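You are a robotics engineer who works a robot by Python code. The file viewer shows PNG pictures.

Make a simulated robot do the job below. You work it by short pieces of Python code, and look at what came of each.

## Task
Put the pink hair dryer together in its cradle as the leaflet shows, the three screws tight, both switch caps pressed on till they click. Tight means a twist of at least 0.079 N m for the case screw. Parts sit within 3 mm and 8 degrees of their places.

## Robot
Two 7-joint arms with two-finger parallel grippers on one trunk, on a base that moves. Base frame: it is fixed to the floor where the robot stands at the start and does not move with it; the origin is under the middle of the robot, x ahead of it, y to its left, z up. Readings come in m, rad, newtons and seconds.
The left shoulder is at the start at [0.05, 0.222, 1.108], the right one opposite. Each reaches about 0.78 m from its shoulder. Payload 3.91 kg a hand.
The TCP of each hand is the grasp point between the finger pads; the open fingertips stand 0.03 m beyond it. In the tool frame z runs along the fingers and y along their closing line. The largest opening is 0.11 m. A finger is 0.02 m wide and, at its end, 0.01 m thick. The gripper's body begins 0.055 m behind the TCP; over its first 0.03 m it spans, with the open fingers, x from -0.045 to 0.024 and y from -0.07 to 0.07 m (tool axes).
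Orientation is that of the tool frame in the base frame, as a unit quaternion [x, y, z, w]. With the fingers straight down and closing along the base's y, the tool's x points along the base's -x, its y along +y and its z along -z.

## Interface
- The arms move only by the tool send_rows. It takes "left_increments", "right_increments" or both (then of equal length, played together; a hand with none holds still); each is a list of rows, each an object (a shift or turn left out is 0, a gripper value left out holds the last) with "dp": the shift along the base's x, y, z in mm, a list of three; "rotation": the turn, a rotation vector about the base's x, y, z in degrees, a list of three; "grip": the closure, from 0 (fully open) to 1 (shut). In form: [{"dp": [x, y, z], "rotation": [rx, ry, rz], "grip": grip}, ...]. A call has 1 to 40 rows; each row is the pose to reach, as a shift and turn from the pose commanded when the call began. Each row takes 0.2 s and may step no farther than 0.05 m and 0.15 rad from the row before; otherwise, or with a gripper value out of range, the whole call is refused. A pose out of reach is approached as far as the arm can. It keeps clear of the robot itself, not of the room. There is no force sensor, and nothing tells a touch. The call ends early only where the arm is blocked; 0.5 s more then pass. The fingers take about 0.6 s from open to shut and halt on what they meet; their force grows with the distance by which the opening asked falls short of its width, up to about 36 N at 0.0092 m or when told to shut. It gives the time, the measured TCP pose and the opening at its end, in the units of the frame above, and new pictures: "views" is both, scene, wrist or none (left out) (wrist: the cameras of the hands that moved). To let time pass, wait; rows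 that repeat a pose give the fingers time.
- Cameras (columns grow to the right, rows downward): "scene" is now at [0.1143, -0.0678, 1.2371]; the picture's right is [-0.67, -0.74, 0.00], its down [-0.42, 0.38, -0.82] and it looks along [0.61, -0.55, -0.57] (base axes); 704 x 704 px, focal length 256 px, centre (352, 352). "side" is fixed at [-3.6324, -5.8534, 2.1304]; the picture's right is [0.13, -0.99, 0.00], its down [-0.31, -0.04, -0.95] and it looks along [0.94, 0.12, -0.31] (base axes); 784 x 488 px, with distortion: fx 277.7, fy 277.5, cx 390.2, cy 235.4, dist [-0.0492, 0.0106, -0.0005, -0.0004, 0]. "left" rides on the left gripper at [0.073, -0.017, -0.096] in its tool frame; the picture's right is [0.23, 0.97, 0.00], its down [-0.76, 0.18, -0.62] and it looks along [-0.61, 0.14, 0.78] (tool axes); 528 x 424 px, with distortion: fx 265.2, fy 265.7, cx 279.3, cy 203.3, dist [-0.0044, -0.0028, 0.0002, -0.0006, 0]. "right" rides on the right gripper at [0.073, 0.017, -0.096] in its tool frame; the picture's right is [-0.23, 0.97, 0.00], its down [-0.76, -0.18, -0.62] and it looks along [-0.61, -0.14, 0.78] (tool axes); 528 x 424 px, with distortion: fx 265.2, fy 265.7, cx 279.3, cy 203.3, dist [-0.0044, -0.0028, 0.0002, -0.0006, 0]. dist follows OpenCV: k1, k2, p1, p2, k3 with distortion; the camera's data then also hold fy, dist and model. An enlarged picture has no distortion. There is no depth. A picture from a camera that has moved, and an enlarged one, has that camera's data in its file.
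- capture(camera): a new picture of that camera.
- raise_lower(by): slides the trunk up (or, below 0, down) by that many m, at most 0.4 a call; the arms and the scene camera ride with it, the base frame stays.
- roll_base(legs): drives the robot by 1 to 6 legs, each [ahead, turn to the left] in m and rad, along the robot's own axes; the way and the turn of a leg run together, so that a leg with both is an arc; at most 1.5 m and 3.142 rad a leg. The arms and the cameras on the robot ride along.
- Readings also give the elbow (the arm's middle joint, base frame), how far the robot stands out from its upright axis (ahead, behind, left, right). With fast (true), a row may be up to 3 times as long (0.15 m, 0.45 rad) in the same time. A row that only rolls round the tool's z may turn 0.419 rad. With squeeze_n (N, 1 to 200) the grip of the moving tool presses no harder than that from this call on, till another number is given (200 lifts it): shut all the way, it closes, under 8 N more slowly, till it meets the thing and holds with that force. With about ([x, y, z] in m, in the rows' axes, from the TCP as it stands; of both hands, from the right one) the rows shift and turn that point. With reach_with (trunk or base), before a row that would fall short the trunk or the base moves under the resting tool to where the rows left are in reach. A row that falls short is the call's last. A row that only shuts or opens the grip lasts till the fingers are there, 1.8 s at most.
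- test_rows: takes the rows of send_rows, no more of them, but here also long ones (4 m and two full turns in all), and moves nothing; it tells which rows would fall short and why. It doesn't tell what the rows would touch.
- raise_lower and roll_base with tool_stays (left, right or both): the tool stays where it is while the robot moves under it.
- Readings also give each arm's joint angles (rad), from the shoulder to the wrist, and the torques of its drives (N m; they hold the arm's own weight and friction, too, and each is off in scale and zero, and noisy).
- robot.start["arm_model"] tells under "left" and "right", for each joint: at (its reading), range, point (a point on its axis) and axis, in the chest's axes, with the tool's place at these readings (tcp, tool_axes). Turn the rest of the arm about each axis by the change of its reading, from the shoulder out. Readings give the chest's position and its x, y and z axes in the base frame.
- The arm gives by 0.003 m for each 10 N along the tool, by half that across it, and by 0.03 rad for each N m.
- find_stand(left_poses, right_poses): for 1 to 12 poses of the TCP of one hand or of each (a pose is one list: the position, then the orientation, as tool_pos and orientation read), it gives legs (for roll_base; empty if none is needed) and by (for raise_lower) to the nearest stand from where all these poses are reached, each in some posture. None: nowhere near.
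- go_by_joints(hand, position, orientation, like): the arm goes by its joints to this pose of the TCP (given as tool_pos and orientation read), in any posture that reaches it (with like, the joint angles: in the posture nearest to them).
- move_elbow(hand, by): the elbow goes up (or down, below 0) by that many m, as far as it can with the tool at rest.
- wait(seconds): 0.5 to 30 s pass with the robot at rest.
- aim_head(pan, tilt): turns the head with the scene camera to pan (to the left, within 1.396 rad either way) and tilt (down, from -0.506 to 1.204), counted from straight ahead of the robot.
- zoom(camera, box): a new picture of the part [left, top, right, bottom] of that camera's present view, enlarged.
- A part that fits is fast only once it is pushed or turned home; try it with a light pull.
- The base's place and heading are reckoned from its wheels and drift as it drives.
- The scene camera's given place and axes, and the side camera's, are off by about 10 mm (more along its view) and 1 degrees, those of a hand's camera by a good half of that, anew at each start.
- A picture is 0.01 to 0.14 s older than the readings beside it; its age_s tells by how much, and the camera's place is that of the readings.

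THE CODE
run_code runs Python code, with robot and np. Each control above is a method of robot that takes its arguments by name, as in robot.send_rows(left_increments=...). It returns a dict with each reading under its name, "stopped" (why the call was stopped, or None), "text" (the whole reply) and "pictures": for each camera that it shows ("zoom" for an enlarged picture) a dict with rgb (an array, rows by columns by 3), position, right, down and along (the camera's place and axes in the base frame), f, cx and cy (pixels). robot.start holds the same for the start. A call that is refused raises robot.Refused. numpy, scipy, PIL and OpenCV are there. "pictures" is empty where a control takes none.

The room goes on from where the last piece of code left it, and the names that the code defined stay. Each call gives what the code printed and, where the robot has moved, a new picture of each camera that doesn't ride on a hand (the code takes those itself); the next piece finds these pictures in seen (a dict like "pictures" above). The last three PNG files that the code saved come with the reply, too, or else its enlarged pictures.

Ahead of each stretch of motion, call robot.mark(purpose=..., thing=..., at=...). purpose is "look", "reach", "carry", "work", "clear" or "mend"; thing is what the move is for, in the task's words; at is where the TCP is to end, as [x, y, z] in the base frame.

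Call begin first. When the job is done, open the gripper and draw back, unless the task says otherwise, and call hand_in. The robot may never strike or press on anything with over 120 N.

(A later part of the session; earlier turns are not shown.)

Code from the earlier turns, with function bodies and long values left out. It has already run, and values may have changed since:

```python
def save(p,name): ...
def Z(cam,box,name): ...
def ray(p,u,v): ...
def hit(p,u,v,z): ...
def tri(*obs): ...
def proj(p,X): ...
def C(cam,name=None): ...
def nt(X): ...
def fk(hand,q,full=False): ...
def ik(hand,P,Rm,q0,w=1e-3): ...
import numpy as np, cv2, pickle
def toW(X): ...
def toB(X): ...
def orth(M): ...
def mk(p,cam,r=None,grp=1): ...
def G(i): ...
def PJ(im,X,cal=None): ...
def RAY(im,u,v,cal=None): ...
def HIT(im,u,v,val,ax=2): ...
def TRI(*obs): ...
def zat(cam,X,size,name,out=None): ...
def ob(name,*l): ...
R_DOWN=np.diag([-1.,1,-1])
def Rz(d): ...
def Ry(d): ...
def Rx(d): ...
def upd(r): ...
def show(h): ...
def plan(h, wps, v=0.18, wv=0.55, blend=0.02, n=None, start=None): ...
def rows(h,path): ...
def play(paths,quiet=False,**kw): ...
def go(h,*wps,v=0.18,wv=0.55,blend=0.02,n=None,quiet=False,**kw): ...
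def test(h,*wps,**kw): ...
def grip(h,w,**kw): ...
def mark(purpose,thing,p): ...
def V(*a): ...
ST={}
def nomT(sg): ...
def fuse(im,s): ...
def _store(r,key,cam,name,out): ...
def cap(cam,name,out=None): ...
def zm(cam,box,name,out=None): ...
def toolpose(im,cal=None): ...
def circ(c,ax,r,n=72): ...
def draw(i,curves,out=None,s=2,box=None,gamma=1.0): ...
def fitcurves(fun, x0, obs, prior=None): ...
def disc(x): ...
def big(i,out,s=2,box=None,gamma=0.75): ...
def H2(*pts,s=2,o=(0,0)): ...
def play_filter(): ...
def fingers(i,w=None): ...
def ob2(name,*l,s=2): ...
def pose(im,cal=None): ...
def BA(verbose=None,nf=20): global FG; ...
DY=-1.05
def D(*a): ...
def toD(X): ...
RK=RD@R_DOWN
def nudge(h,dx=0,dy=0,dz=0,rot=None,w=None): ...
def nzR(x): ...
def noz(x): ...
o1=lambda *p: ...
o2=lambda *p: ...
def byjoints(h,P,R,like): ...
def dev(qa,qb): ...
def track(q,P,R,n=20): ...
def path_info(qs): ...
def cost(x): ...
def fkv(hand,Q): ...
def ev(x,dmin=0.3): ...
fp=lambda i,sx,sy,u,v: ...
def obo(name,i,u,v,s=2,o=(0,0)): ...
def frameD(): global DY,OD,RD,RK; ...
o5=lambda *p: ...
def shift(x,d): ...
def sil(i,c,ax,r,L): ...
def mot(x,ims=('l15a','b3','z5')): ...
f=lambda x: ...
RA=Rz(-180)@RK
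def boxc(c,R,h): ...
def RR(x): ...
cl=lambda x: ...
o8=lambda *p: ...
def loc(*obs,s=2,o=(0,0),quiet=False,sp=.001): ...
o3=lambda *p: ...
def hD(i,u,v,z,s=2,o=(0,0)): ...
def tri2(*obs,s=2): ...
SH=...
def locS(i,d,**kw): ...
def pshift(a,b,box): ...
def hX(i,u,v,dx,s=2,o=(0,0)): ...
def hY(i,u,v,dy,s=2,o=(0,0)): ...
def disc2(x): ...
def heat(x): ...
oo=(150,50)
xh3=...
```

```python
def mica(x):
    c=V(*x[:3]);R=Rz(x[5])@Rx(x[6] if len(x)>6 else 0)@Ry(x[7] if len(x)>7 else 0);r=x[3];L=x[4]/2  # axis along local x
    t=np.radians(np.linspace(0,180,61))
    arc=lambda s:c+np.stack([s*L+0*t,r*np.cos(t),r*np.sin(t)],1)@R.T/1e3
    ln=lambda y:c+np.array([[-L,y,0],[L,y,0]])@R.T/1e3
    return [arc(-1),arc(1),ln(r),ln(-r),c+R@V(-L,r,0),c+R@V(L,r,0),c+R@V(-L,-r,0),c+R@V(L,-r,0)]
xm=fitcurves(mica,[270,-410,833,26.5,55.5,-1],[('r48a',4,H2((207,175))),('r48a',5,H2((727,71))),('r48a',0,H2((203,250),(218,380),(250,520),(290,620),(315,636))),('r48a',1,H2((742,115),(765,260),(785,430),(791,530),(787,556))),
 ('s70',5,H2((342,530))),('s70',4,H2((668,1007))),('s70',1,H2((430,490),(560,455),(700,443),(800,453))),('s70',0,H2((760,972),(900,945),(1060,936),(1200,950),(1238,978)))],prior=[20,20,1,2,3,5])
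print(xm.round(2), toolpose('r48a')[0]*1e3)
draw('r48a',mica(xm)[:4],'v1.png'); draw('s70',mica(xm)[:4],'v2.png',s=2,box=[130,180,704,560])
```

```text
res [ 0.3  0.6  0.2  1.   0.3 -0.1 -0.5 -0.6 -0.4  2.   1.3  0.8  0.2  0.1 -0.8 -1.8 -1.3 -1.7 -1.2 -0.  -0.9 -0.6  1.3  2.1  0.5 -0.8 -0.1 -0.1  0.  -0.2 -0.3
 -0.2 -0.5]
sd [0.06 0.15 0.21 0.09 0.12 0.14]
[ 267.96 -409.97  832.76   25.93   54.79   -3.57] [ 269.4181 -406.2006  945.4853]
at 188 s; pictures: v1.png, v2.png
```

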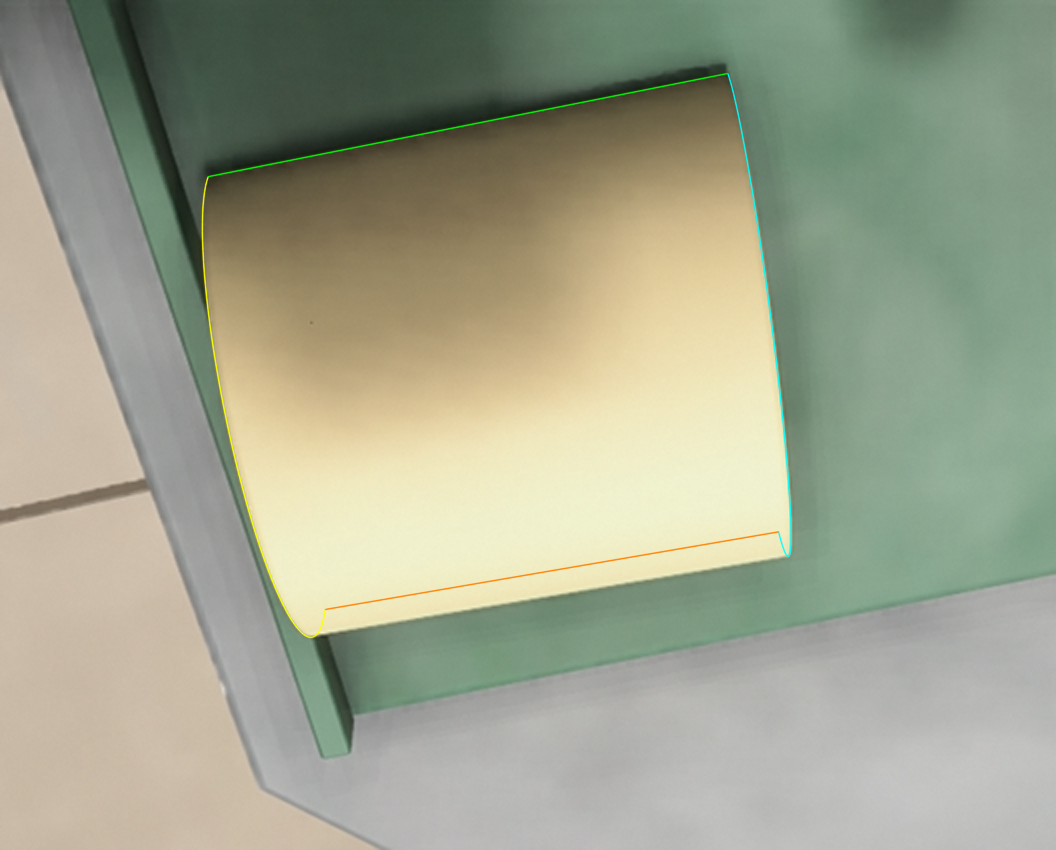

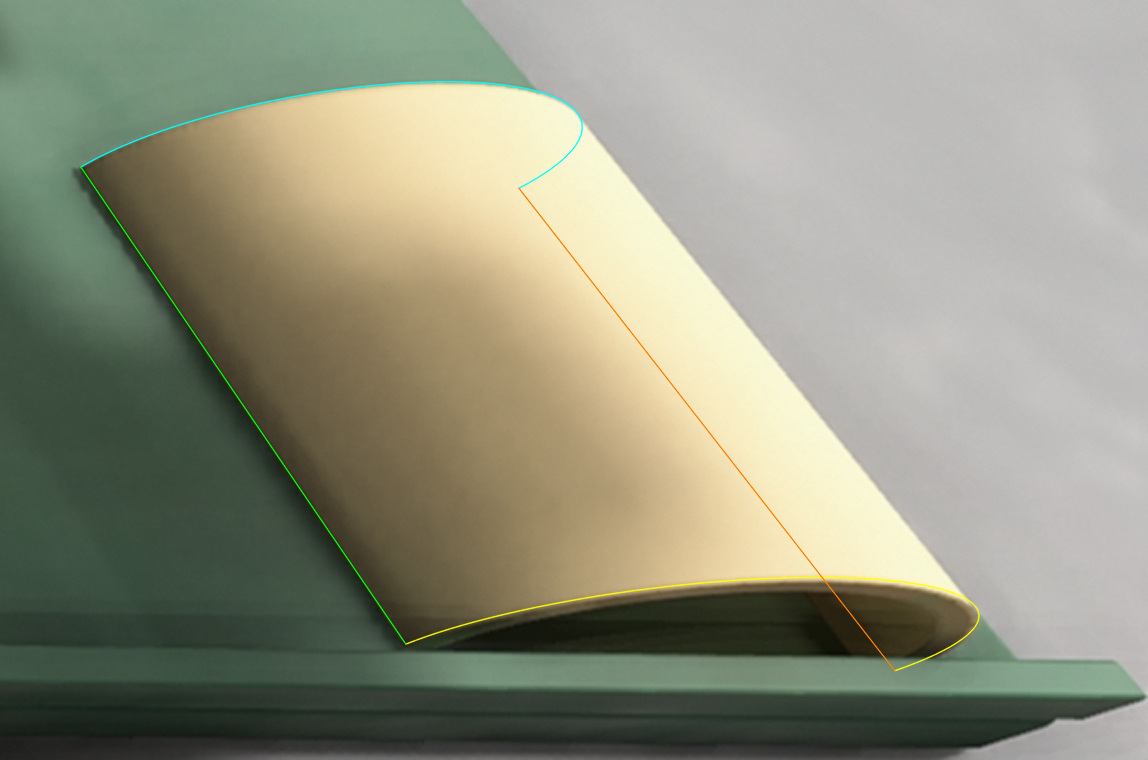

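```python
Rm=Rz(-93.57)@R_DOWN
Pm=V(268,-409.6,875)
mark('reach','upper mica half',Pm)
pl=plan('left',[(D(-0.8,93.3,72),RK,0.064),(V(495,80,990),Rz(20)@RK,0.06),(V(525,240,985),Rz(75)@RK,0.05)],v=0.2,wv=0.6)
pr=plan('right',[(V(268,-409.6,910),Rm,0.070),(Pm,Rm,0.068)],v=0.06,n=max(8,len(pl)-6))
play({'left':pl,'right':pr})
zat('right',V(268,-410,850),0.11,'r49a'); big('r49a','v1.png',gamma=1); print(toolpose('r49a')[0]*1e3)
zm('scene',[265,290,385,380],'s71'); big('s71','v2.png')
```

```text
left t 191.1 p [526.5 240.5 984.6] err [ 1.5  0.5 -0.4] rerr [ 0.08  0.09 -0.07] w 51.2 q [ 1.83  0.69 -1.76  1.35 -1.38  1.6  -1.21] chest [   1.    -0.5 1106. ]
right t 191.1 p [ 268.8 -410.8  874.2] err [ 0.8 -1.2 -0.8] rerr [0.16 0.03 0.01] w 68.2 q [ 1.73  1.81 -1.87  2.24 -1.68  1.48 -1.07] chest [   1.    -0.5 1106. ]
[ 268.4739 -411.6024  874.3004]
at 191 s; pictures: scene, side, v1.png, v2.png
```

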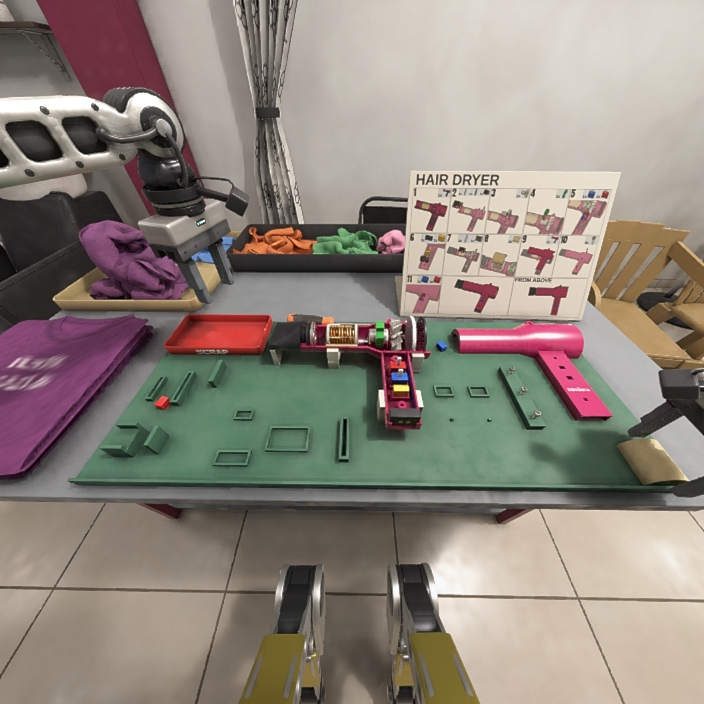

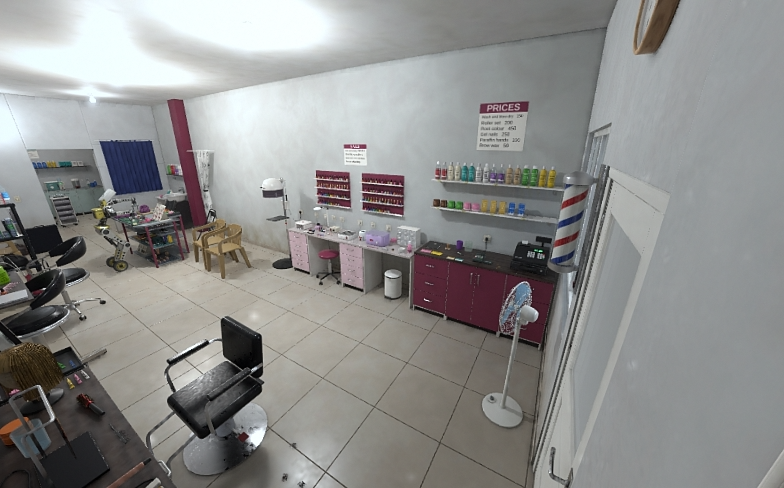

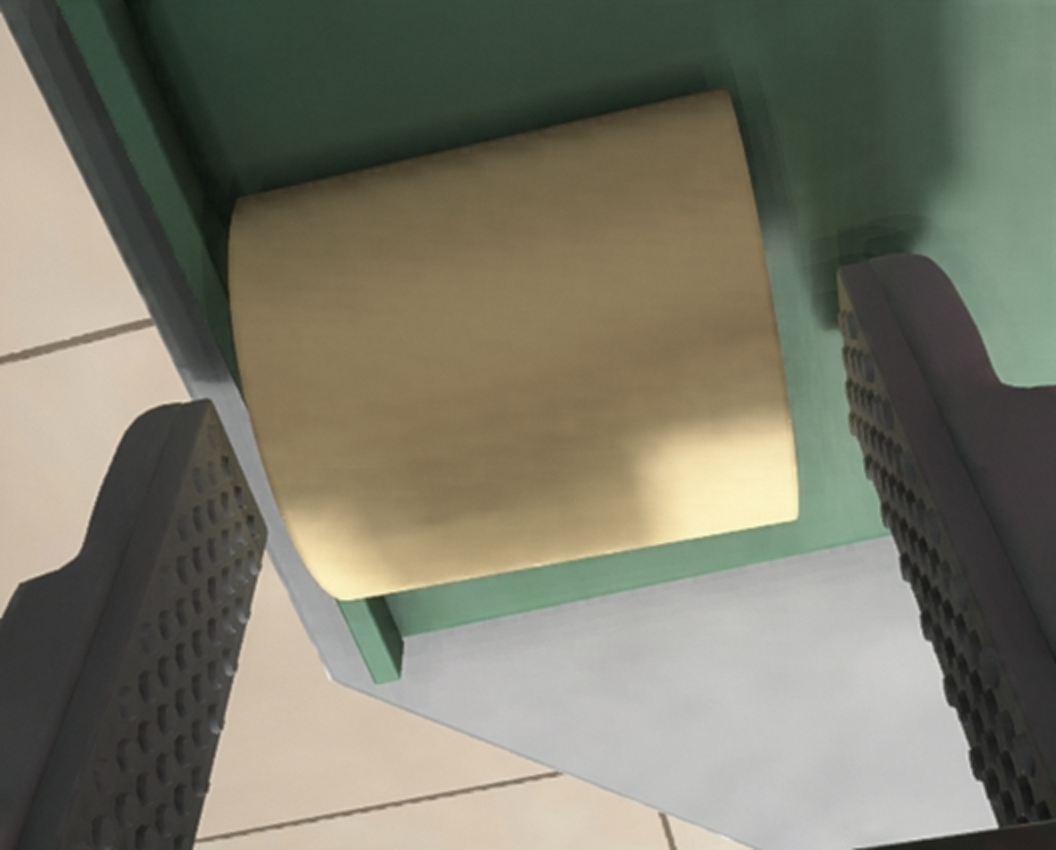

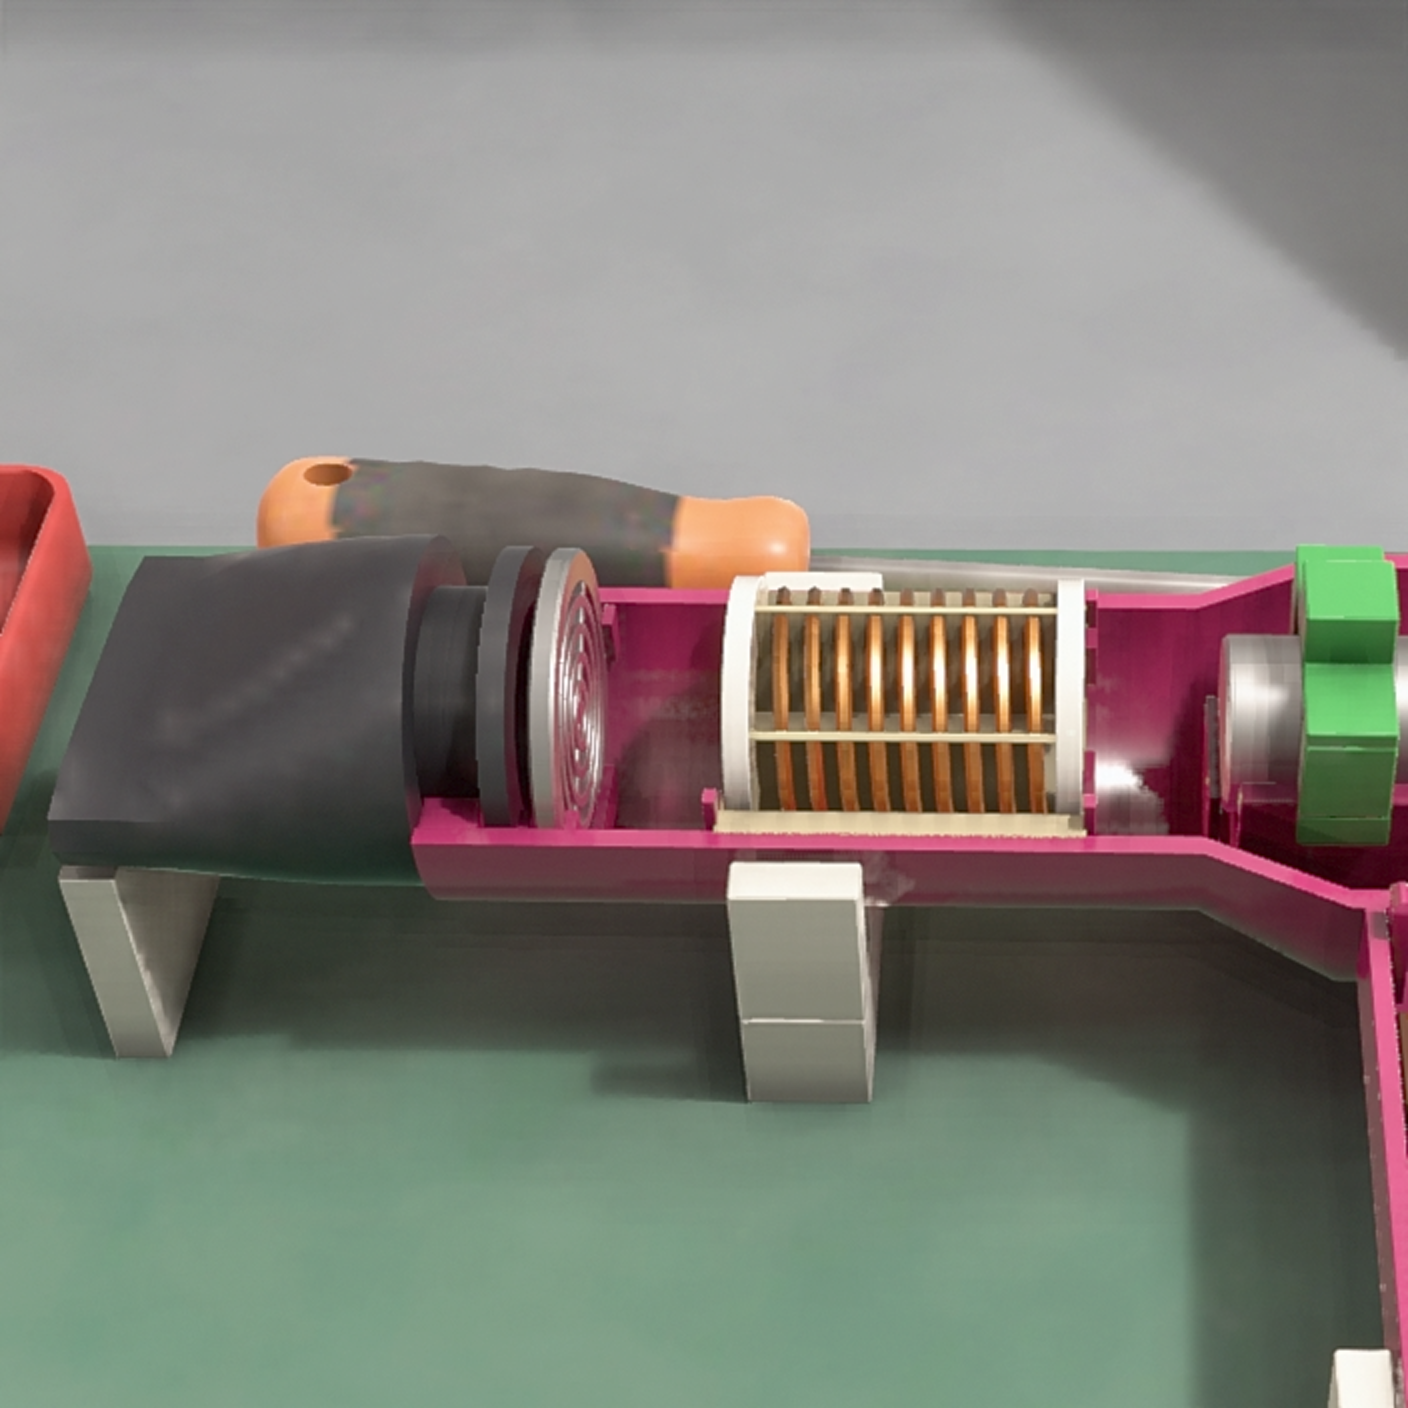

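```python
grip('right',0.0,squeeze_n=14)
zat('right',V(268,-410,850),0.11,'r49b'); big('r49b','v1.png',gamma=1)
mark('carry','upper mica half',D(0,92.4,42))
go('right',(V(269,-409,905),Rm),(V(320,-300,972),Rz(-120)@RK),(V(470,-10,978),Rz(-175)@RK),(D(0.5,92.3,88),RA),(D(0.5,92.3,60),RA),v=0.24,wv=0.62)
zat('right',D(8,93,10),0.125,'r50a'); zm('scene',[285,290,402,407],'s72')
big('r50a','v2.png',gamma=.9); big('s72','v3.png',s=3,box=[150,50,620,420],gamma=.85)
```

```text
right t 192.0 p [ 268.8 -410.8  874.1] err [ 0.8 -1.2 -0.9] rerr [0.16 0.03 0.01] w 54.7 q [ 1.73  1.81 -1.87  2.24 -1.68  1.48 -1.07] chest [   1.    -0.6 1106. ]
right t 195.7 p [490.2  22.9 941.3] err [-0.4  0.6 -0.1] rerr [-0.23 -0.04  0.31] w 54.7 q [ 1.76  0.08 -1.78  1.21 -1.33  1.46  1.12] chest [   1.4    0.  1105.9]
at 196 s; pictures: scene, side, v1.png, v2.png, v3.png
```

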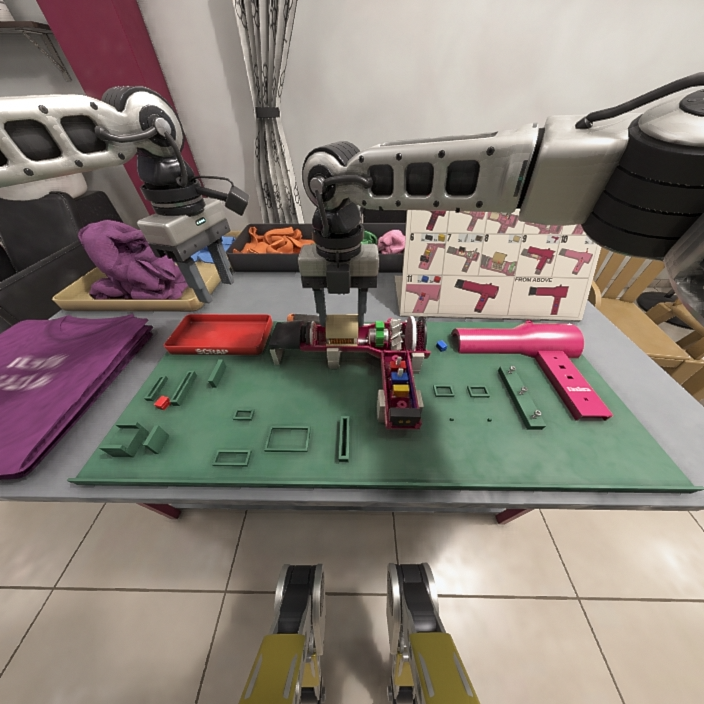

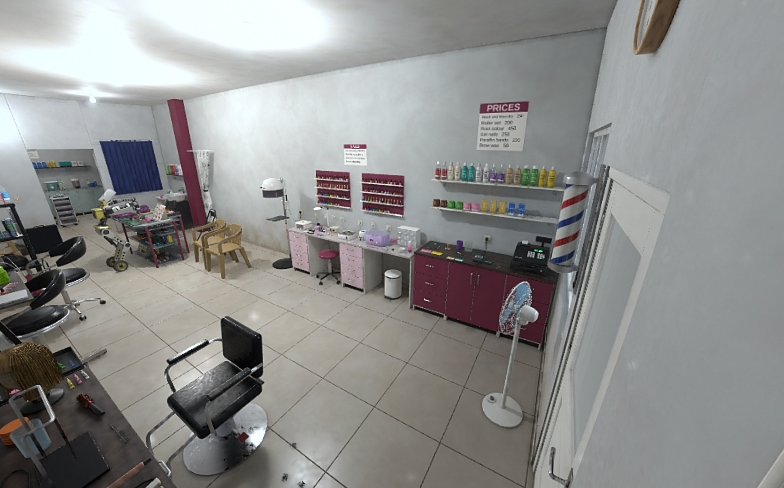

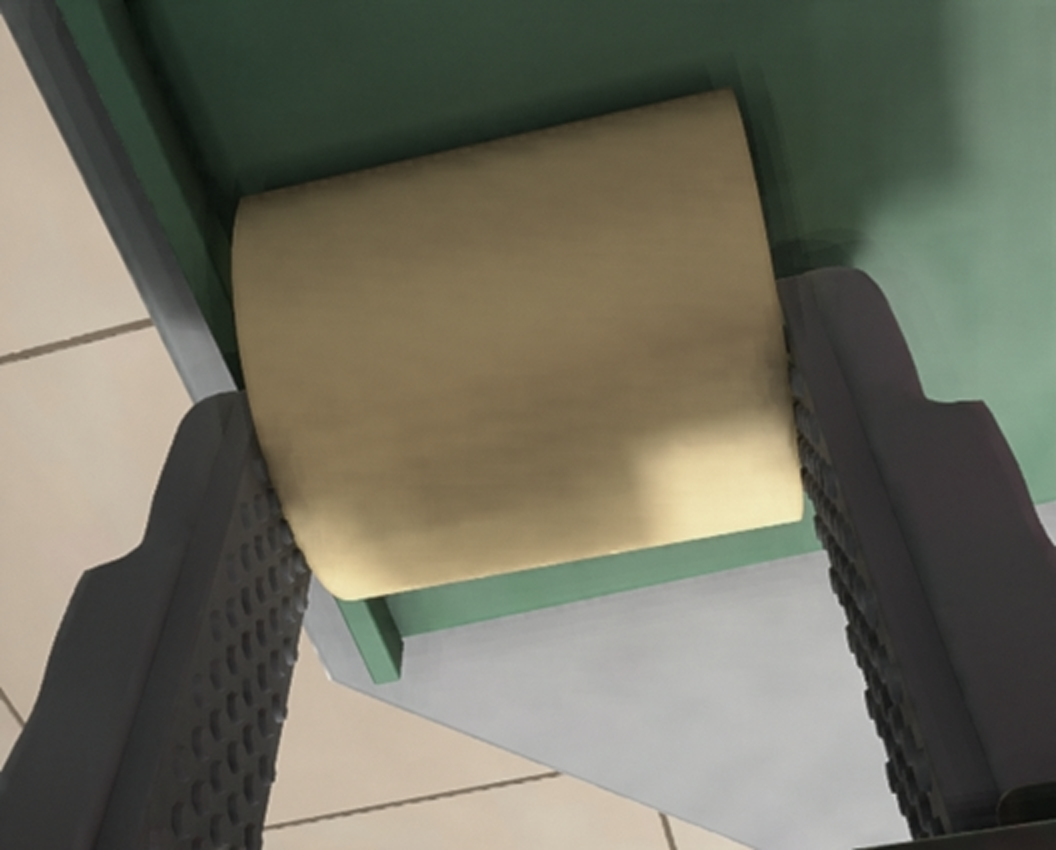

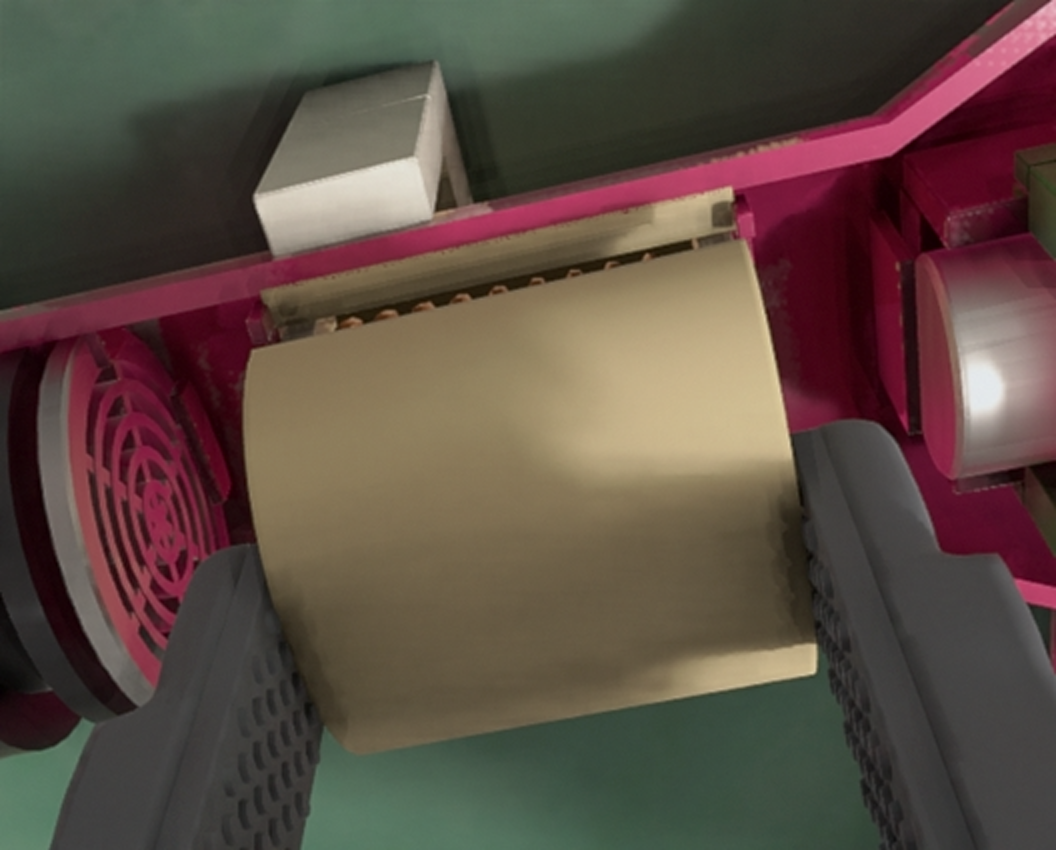

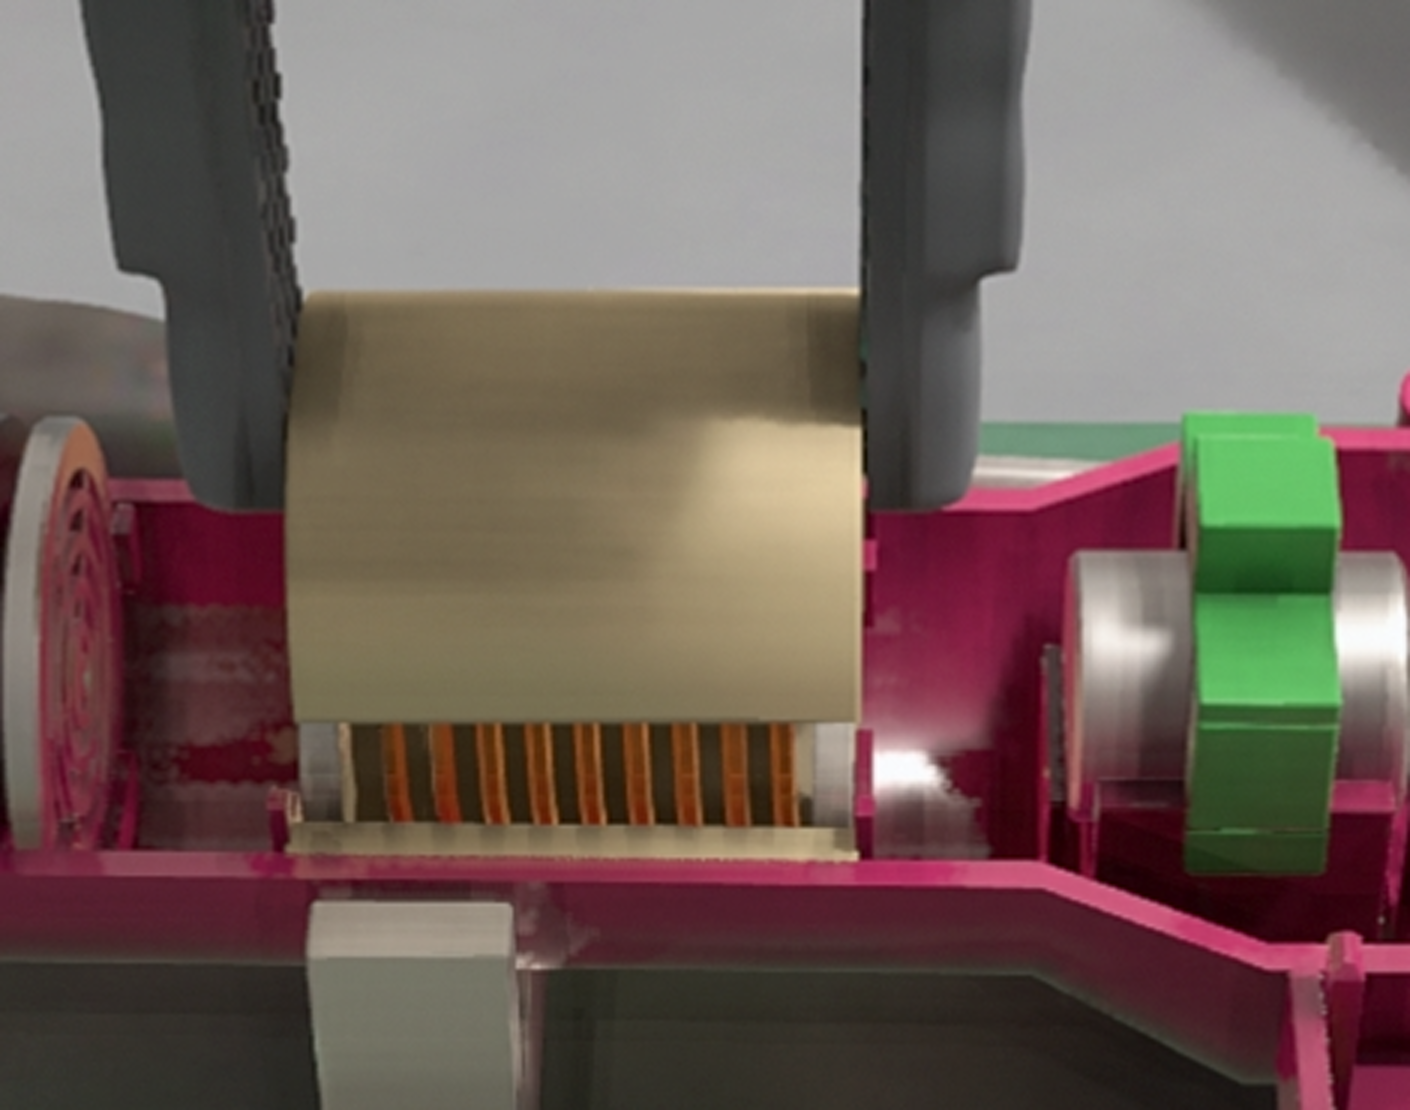

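```python
locS('r50a',dict(mo_fl=(260,291),mo_fr=(733,186),mi_fr=(735,231)))
oo=(150,50)
locS('s72',dict(mi_nl=(298,823),mi_nr=(857,829),mo_nl=(289,853),mo_nr=(857,861)),s=3,o=oo)
xm2=fitcurves(mica,np.r_[D(0,92.8,18)*1e3,26,55.2,DY+90,0,0],[('r50a',7,H2((251,350))),('r50a',6,H2((746,239))),('r50a',1,H2((244,420),(255,530),(290,640),(340,742),(362,754))),('r50a',0,H2((770,300),(792,430),(808,560),(816,660),(813,675))),
 ('s72',5,o3((295,721))),('s72',4,o3((860,722))),('s72',1,o3((286,550),(290,400),(312,292))),('s72',0,o3((862,500),(860,330),(858,288)))],prior=[5,5,5,.2,.4,2,1.5,1])
print(xm2.round(2),toD(V(*xm2[:3])).round(2)); print([toD(c).round(1).tolist() for c in mica(xm2)[4:]])
draw('r50a',mica(xm2)[:4],'v1.png')
```

```text
adj [ 0.01 -0.    0.03] [-0.25 -0.18 -0.66] res [ 0.8  1.4 -1.1  0.3  0.3 -1.7]
tool in D [ 0.2  92.47 58.58] cmd [ 0.5 92.3 60. ]
adj [-0.  0.  0.] [-0.43 -0.12 -0.07] res [-1.1  0.2  0.4 -0.7  0.4  1.   0.4 -0.4]
res [ 0.9 -0.4  1.  -0.3  0.1  0.7 -2.2 -0.6  0.  -2.4 -0.6  1.2  1.2 -1.   0.   0.3 -0.4  0.1 -0.  -0.1 -0.7 -0.8 -0.3 -0.5  0.2 -0.1 -0.3 -0.6 -0.6  0.  -0.1
  0.3]
sd [0.17 0.09 0.17 0.1  0.14 0.17 0.69 0.26]
[491.06  22.19 897.84  25.88  54.94  88.88  -0.15   0.3 ] [ 0.98 92.23 16.44]
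[[-24.9, 64.7, 16.5], [-24.9, 119.7, 16.2], [26.9, 64.8, 16.7], [26.8, 119.7, 16.4]]
at 196 s; pictures: v1.png
```

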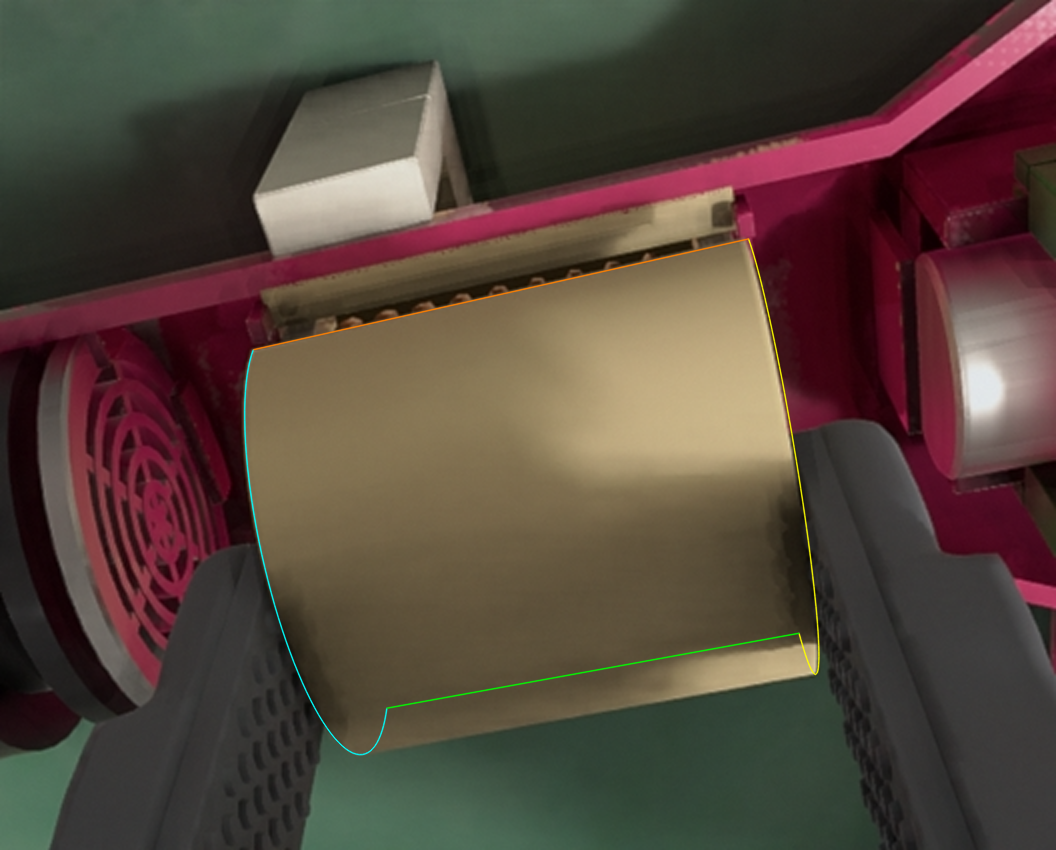

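```python
go('right',nudge('right',dx=-0.95,dy=0.65,dz=-4),nudge('right',dx=-0.95,dy=0.65,dz=-11),v=0.018,blend=0.002)
zat('right',D(8,93,4),0.125,'r51a'); zm('scene',[285,290,402,407],'s73')
big('r51a','v2.png',gamma=.9); big('s73','v3.png',s=3,box=[150,50,620,420],gamma=.85)
```

```text
right t 197.1 p [491.2  23.2 932.6] err [1.5 0.2 2.2] rerr [ 0.02 -0.11  0.31] w 54.7 q [ 1.74  0.08 -1.78  1.22 -1.34  1.45  1.13] chest [   1.2    0.1 1106. ]
at 197 s; pictures: scene, side, v2.png, v3.png
```

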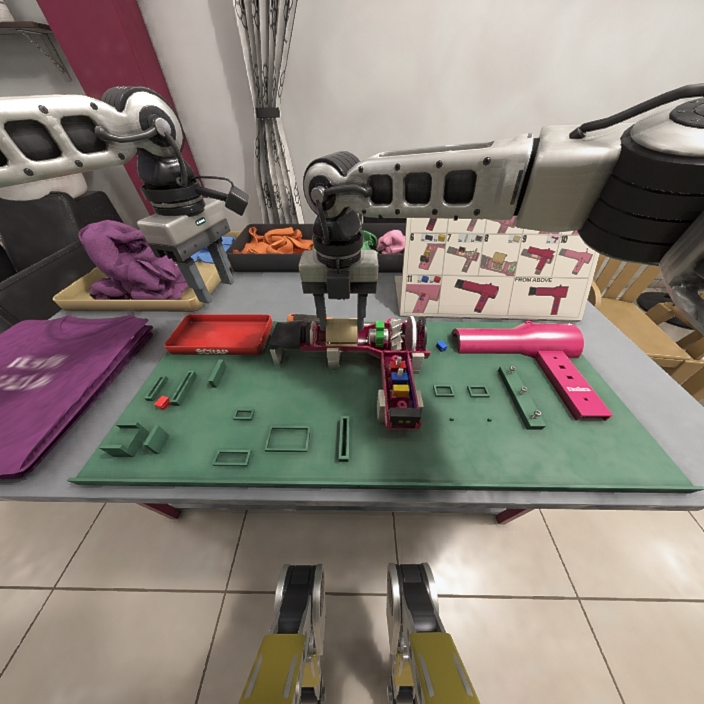

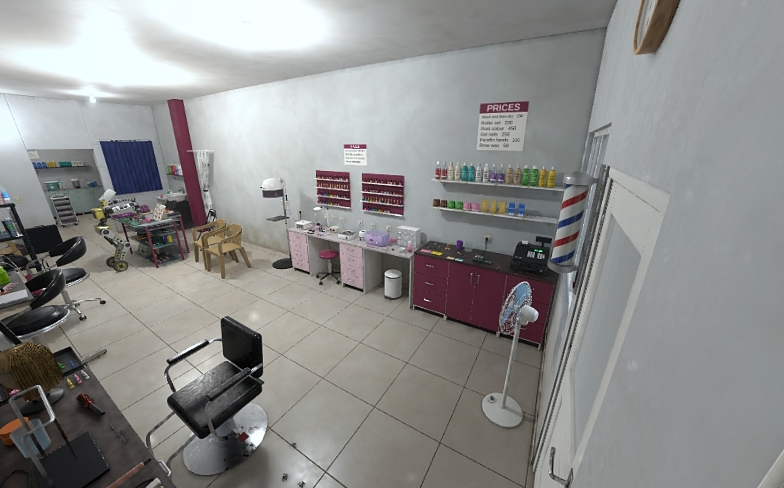

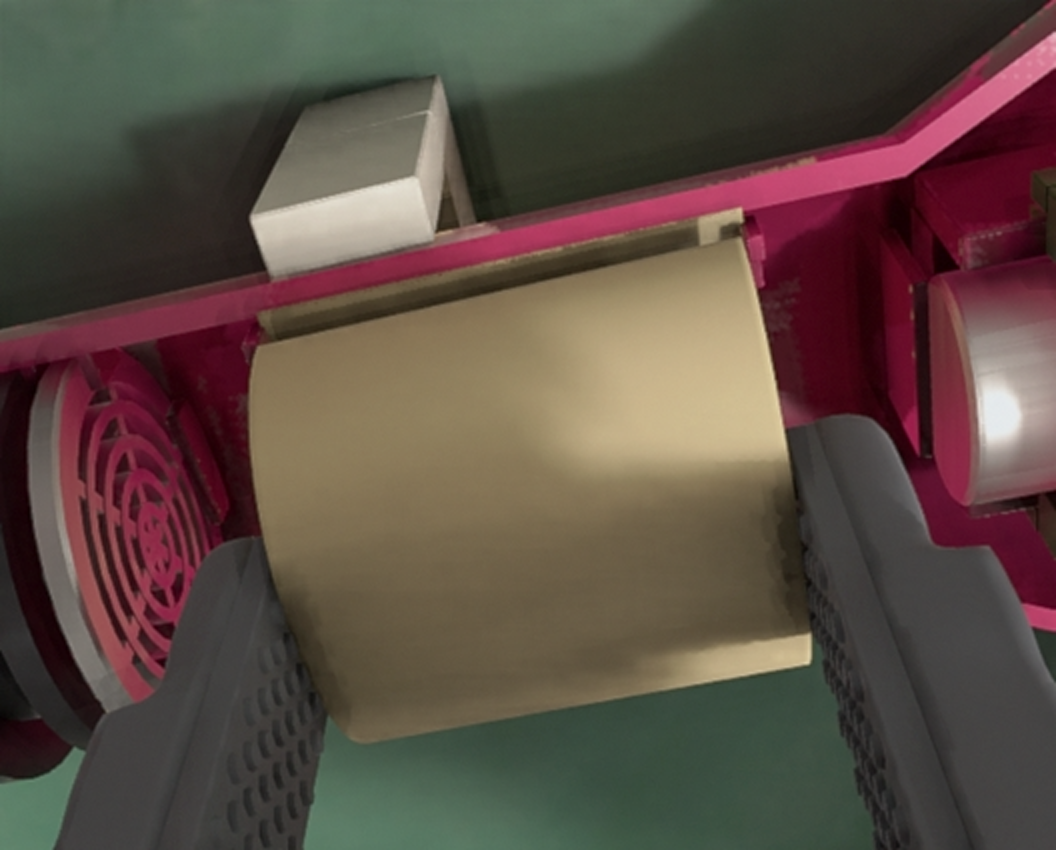

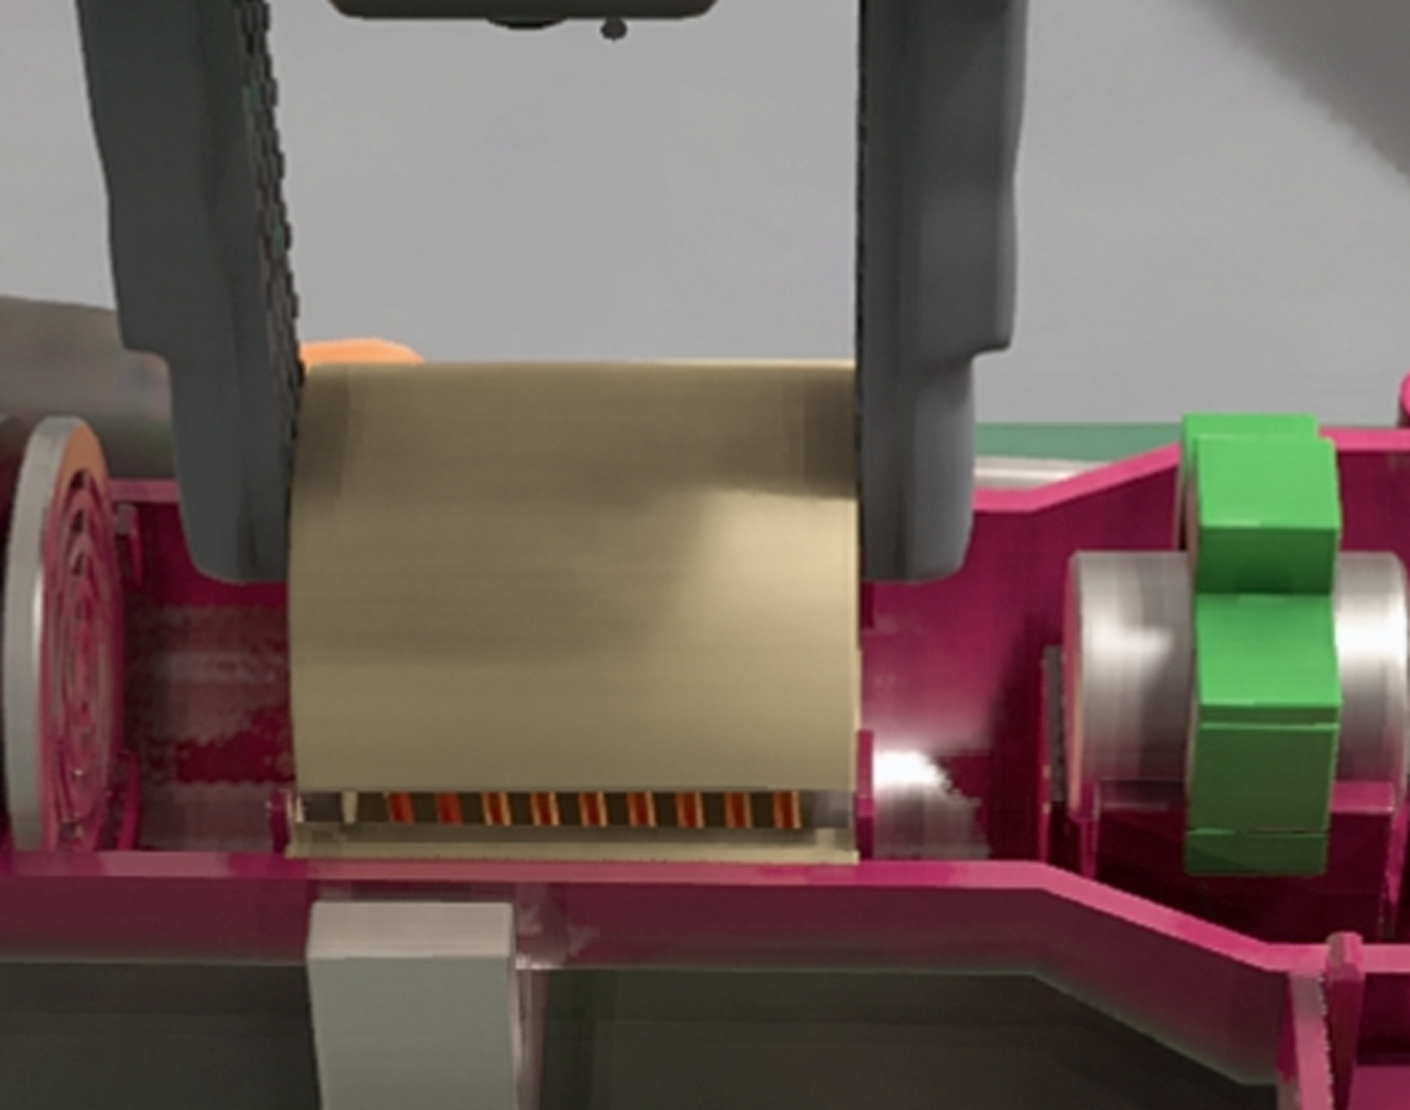

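```python
locS('r51a',dict(mo_fl=(257,313),mo_fr=(742,208)))
oo=(150,50)
locS('s73',dict(mo_nl=(289,853),mo_nr=(857,861)),s=3,o=oo)
xm2=fitcurves(mica,np.r_[D(0,92.8,7)*1e3,25.9,55,DY+90,0,0],[('r51a',7,H2((256,345))),('r51a',6,H2((742,236))),('r51a',1,H2((249,420),(260,530),(293,630),(342,733),(364,744))),('r51a',0,H2((766,300),(787,430),(803,560),(811,650),(808,665))),
 ('s73',5,o3((299,790))),('s73',4,o3((856,791))),('s73',1,o3((290,620),(293,470),(315,363))),('s73',0,o3((858,570),(856,400),(854,359)))],prior=[5,5,5,.2,.4,2,1.5,1])
b=toD(V(*xm2[:3])); print(xm2.round(2),b.round(2)); print([toD(c).round(1).tolist() for c in mica(xm2)[4:]])
```

```text
adj [0.   0.   0.01] [-0.45  0.11 -0.75] res [ 0.8  0.7 -0.8 -0.7]
tool in D [-0.23 92.75 50.05] cmd [-0.45 92.95 49.  ]
adj [-0.  0.  0.] [-0.29 -0.21 -0.32] res [ 0.1  0.8  0.  -0.6]
res [ 0.8  0.3  0.7 -0.3  0.1  1.3 -1.7  0.5  0.1 -2.4 -0.2  1.6  1.3 -0.9 -0.7  0.2 -0.6 -0.2 -0.7 -0.5 -0.7 -1.  -0.7 -0.4  0.1 -0.   0.2  0.6  0.   0.2 -0.2
  0.1]
sd [0.21 0.1  0.24 0.1  0.15 0.18 0.83 0.3 ]
[490.65  22.6  889.16  26.01  55.    89.13  -0.35   0.14] [ 0.56 92.63  7.76]
[[-25.3, 65.0, 7.7], [-25.6, 120.0, 7.5], [26.7, 65.3, 8.0], [26.4, 120.3, 7.8]]
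at 197 s; pictures: none, as the robot has not moved
```

```python
go('right',nudge('right',dx=-0.4,dy=0.25,dz=-2.5),nudge('right',dx=-0.4,dy=0.25,dz=-10),v=0.012,blend=0.001); print(toD(ST['right']['p']),ST['right']['tq'])
zat('right',D(8,93,4),0.125,'r52a'); zm('scene',[285,290,402,407],'s74')
big('r52a','v2.png',gamma=.9); big('s74','v3.png',s=3,box=[150,50,620,420],gamma=.85)
```

```text
right t 198.9 p [491.4  22.4 926.5] err [ 2.1 -0.8  6.1] rerr [-0.2  -0.16  0.08] w 54.9 q [ 1.73  0.07 -1.79  1.22 -1.35  1.44  1.13] chest [  -0.5   -0.4 1105.3]
[ 1.3155 92.4216 45.1023] [ 9.29 -0.75  2.13 -0.46  0.21 -0.21 -0.12]
at 199 s; pictures: scene, side, v2.png, v3.png
```

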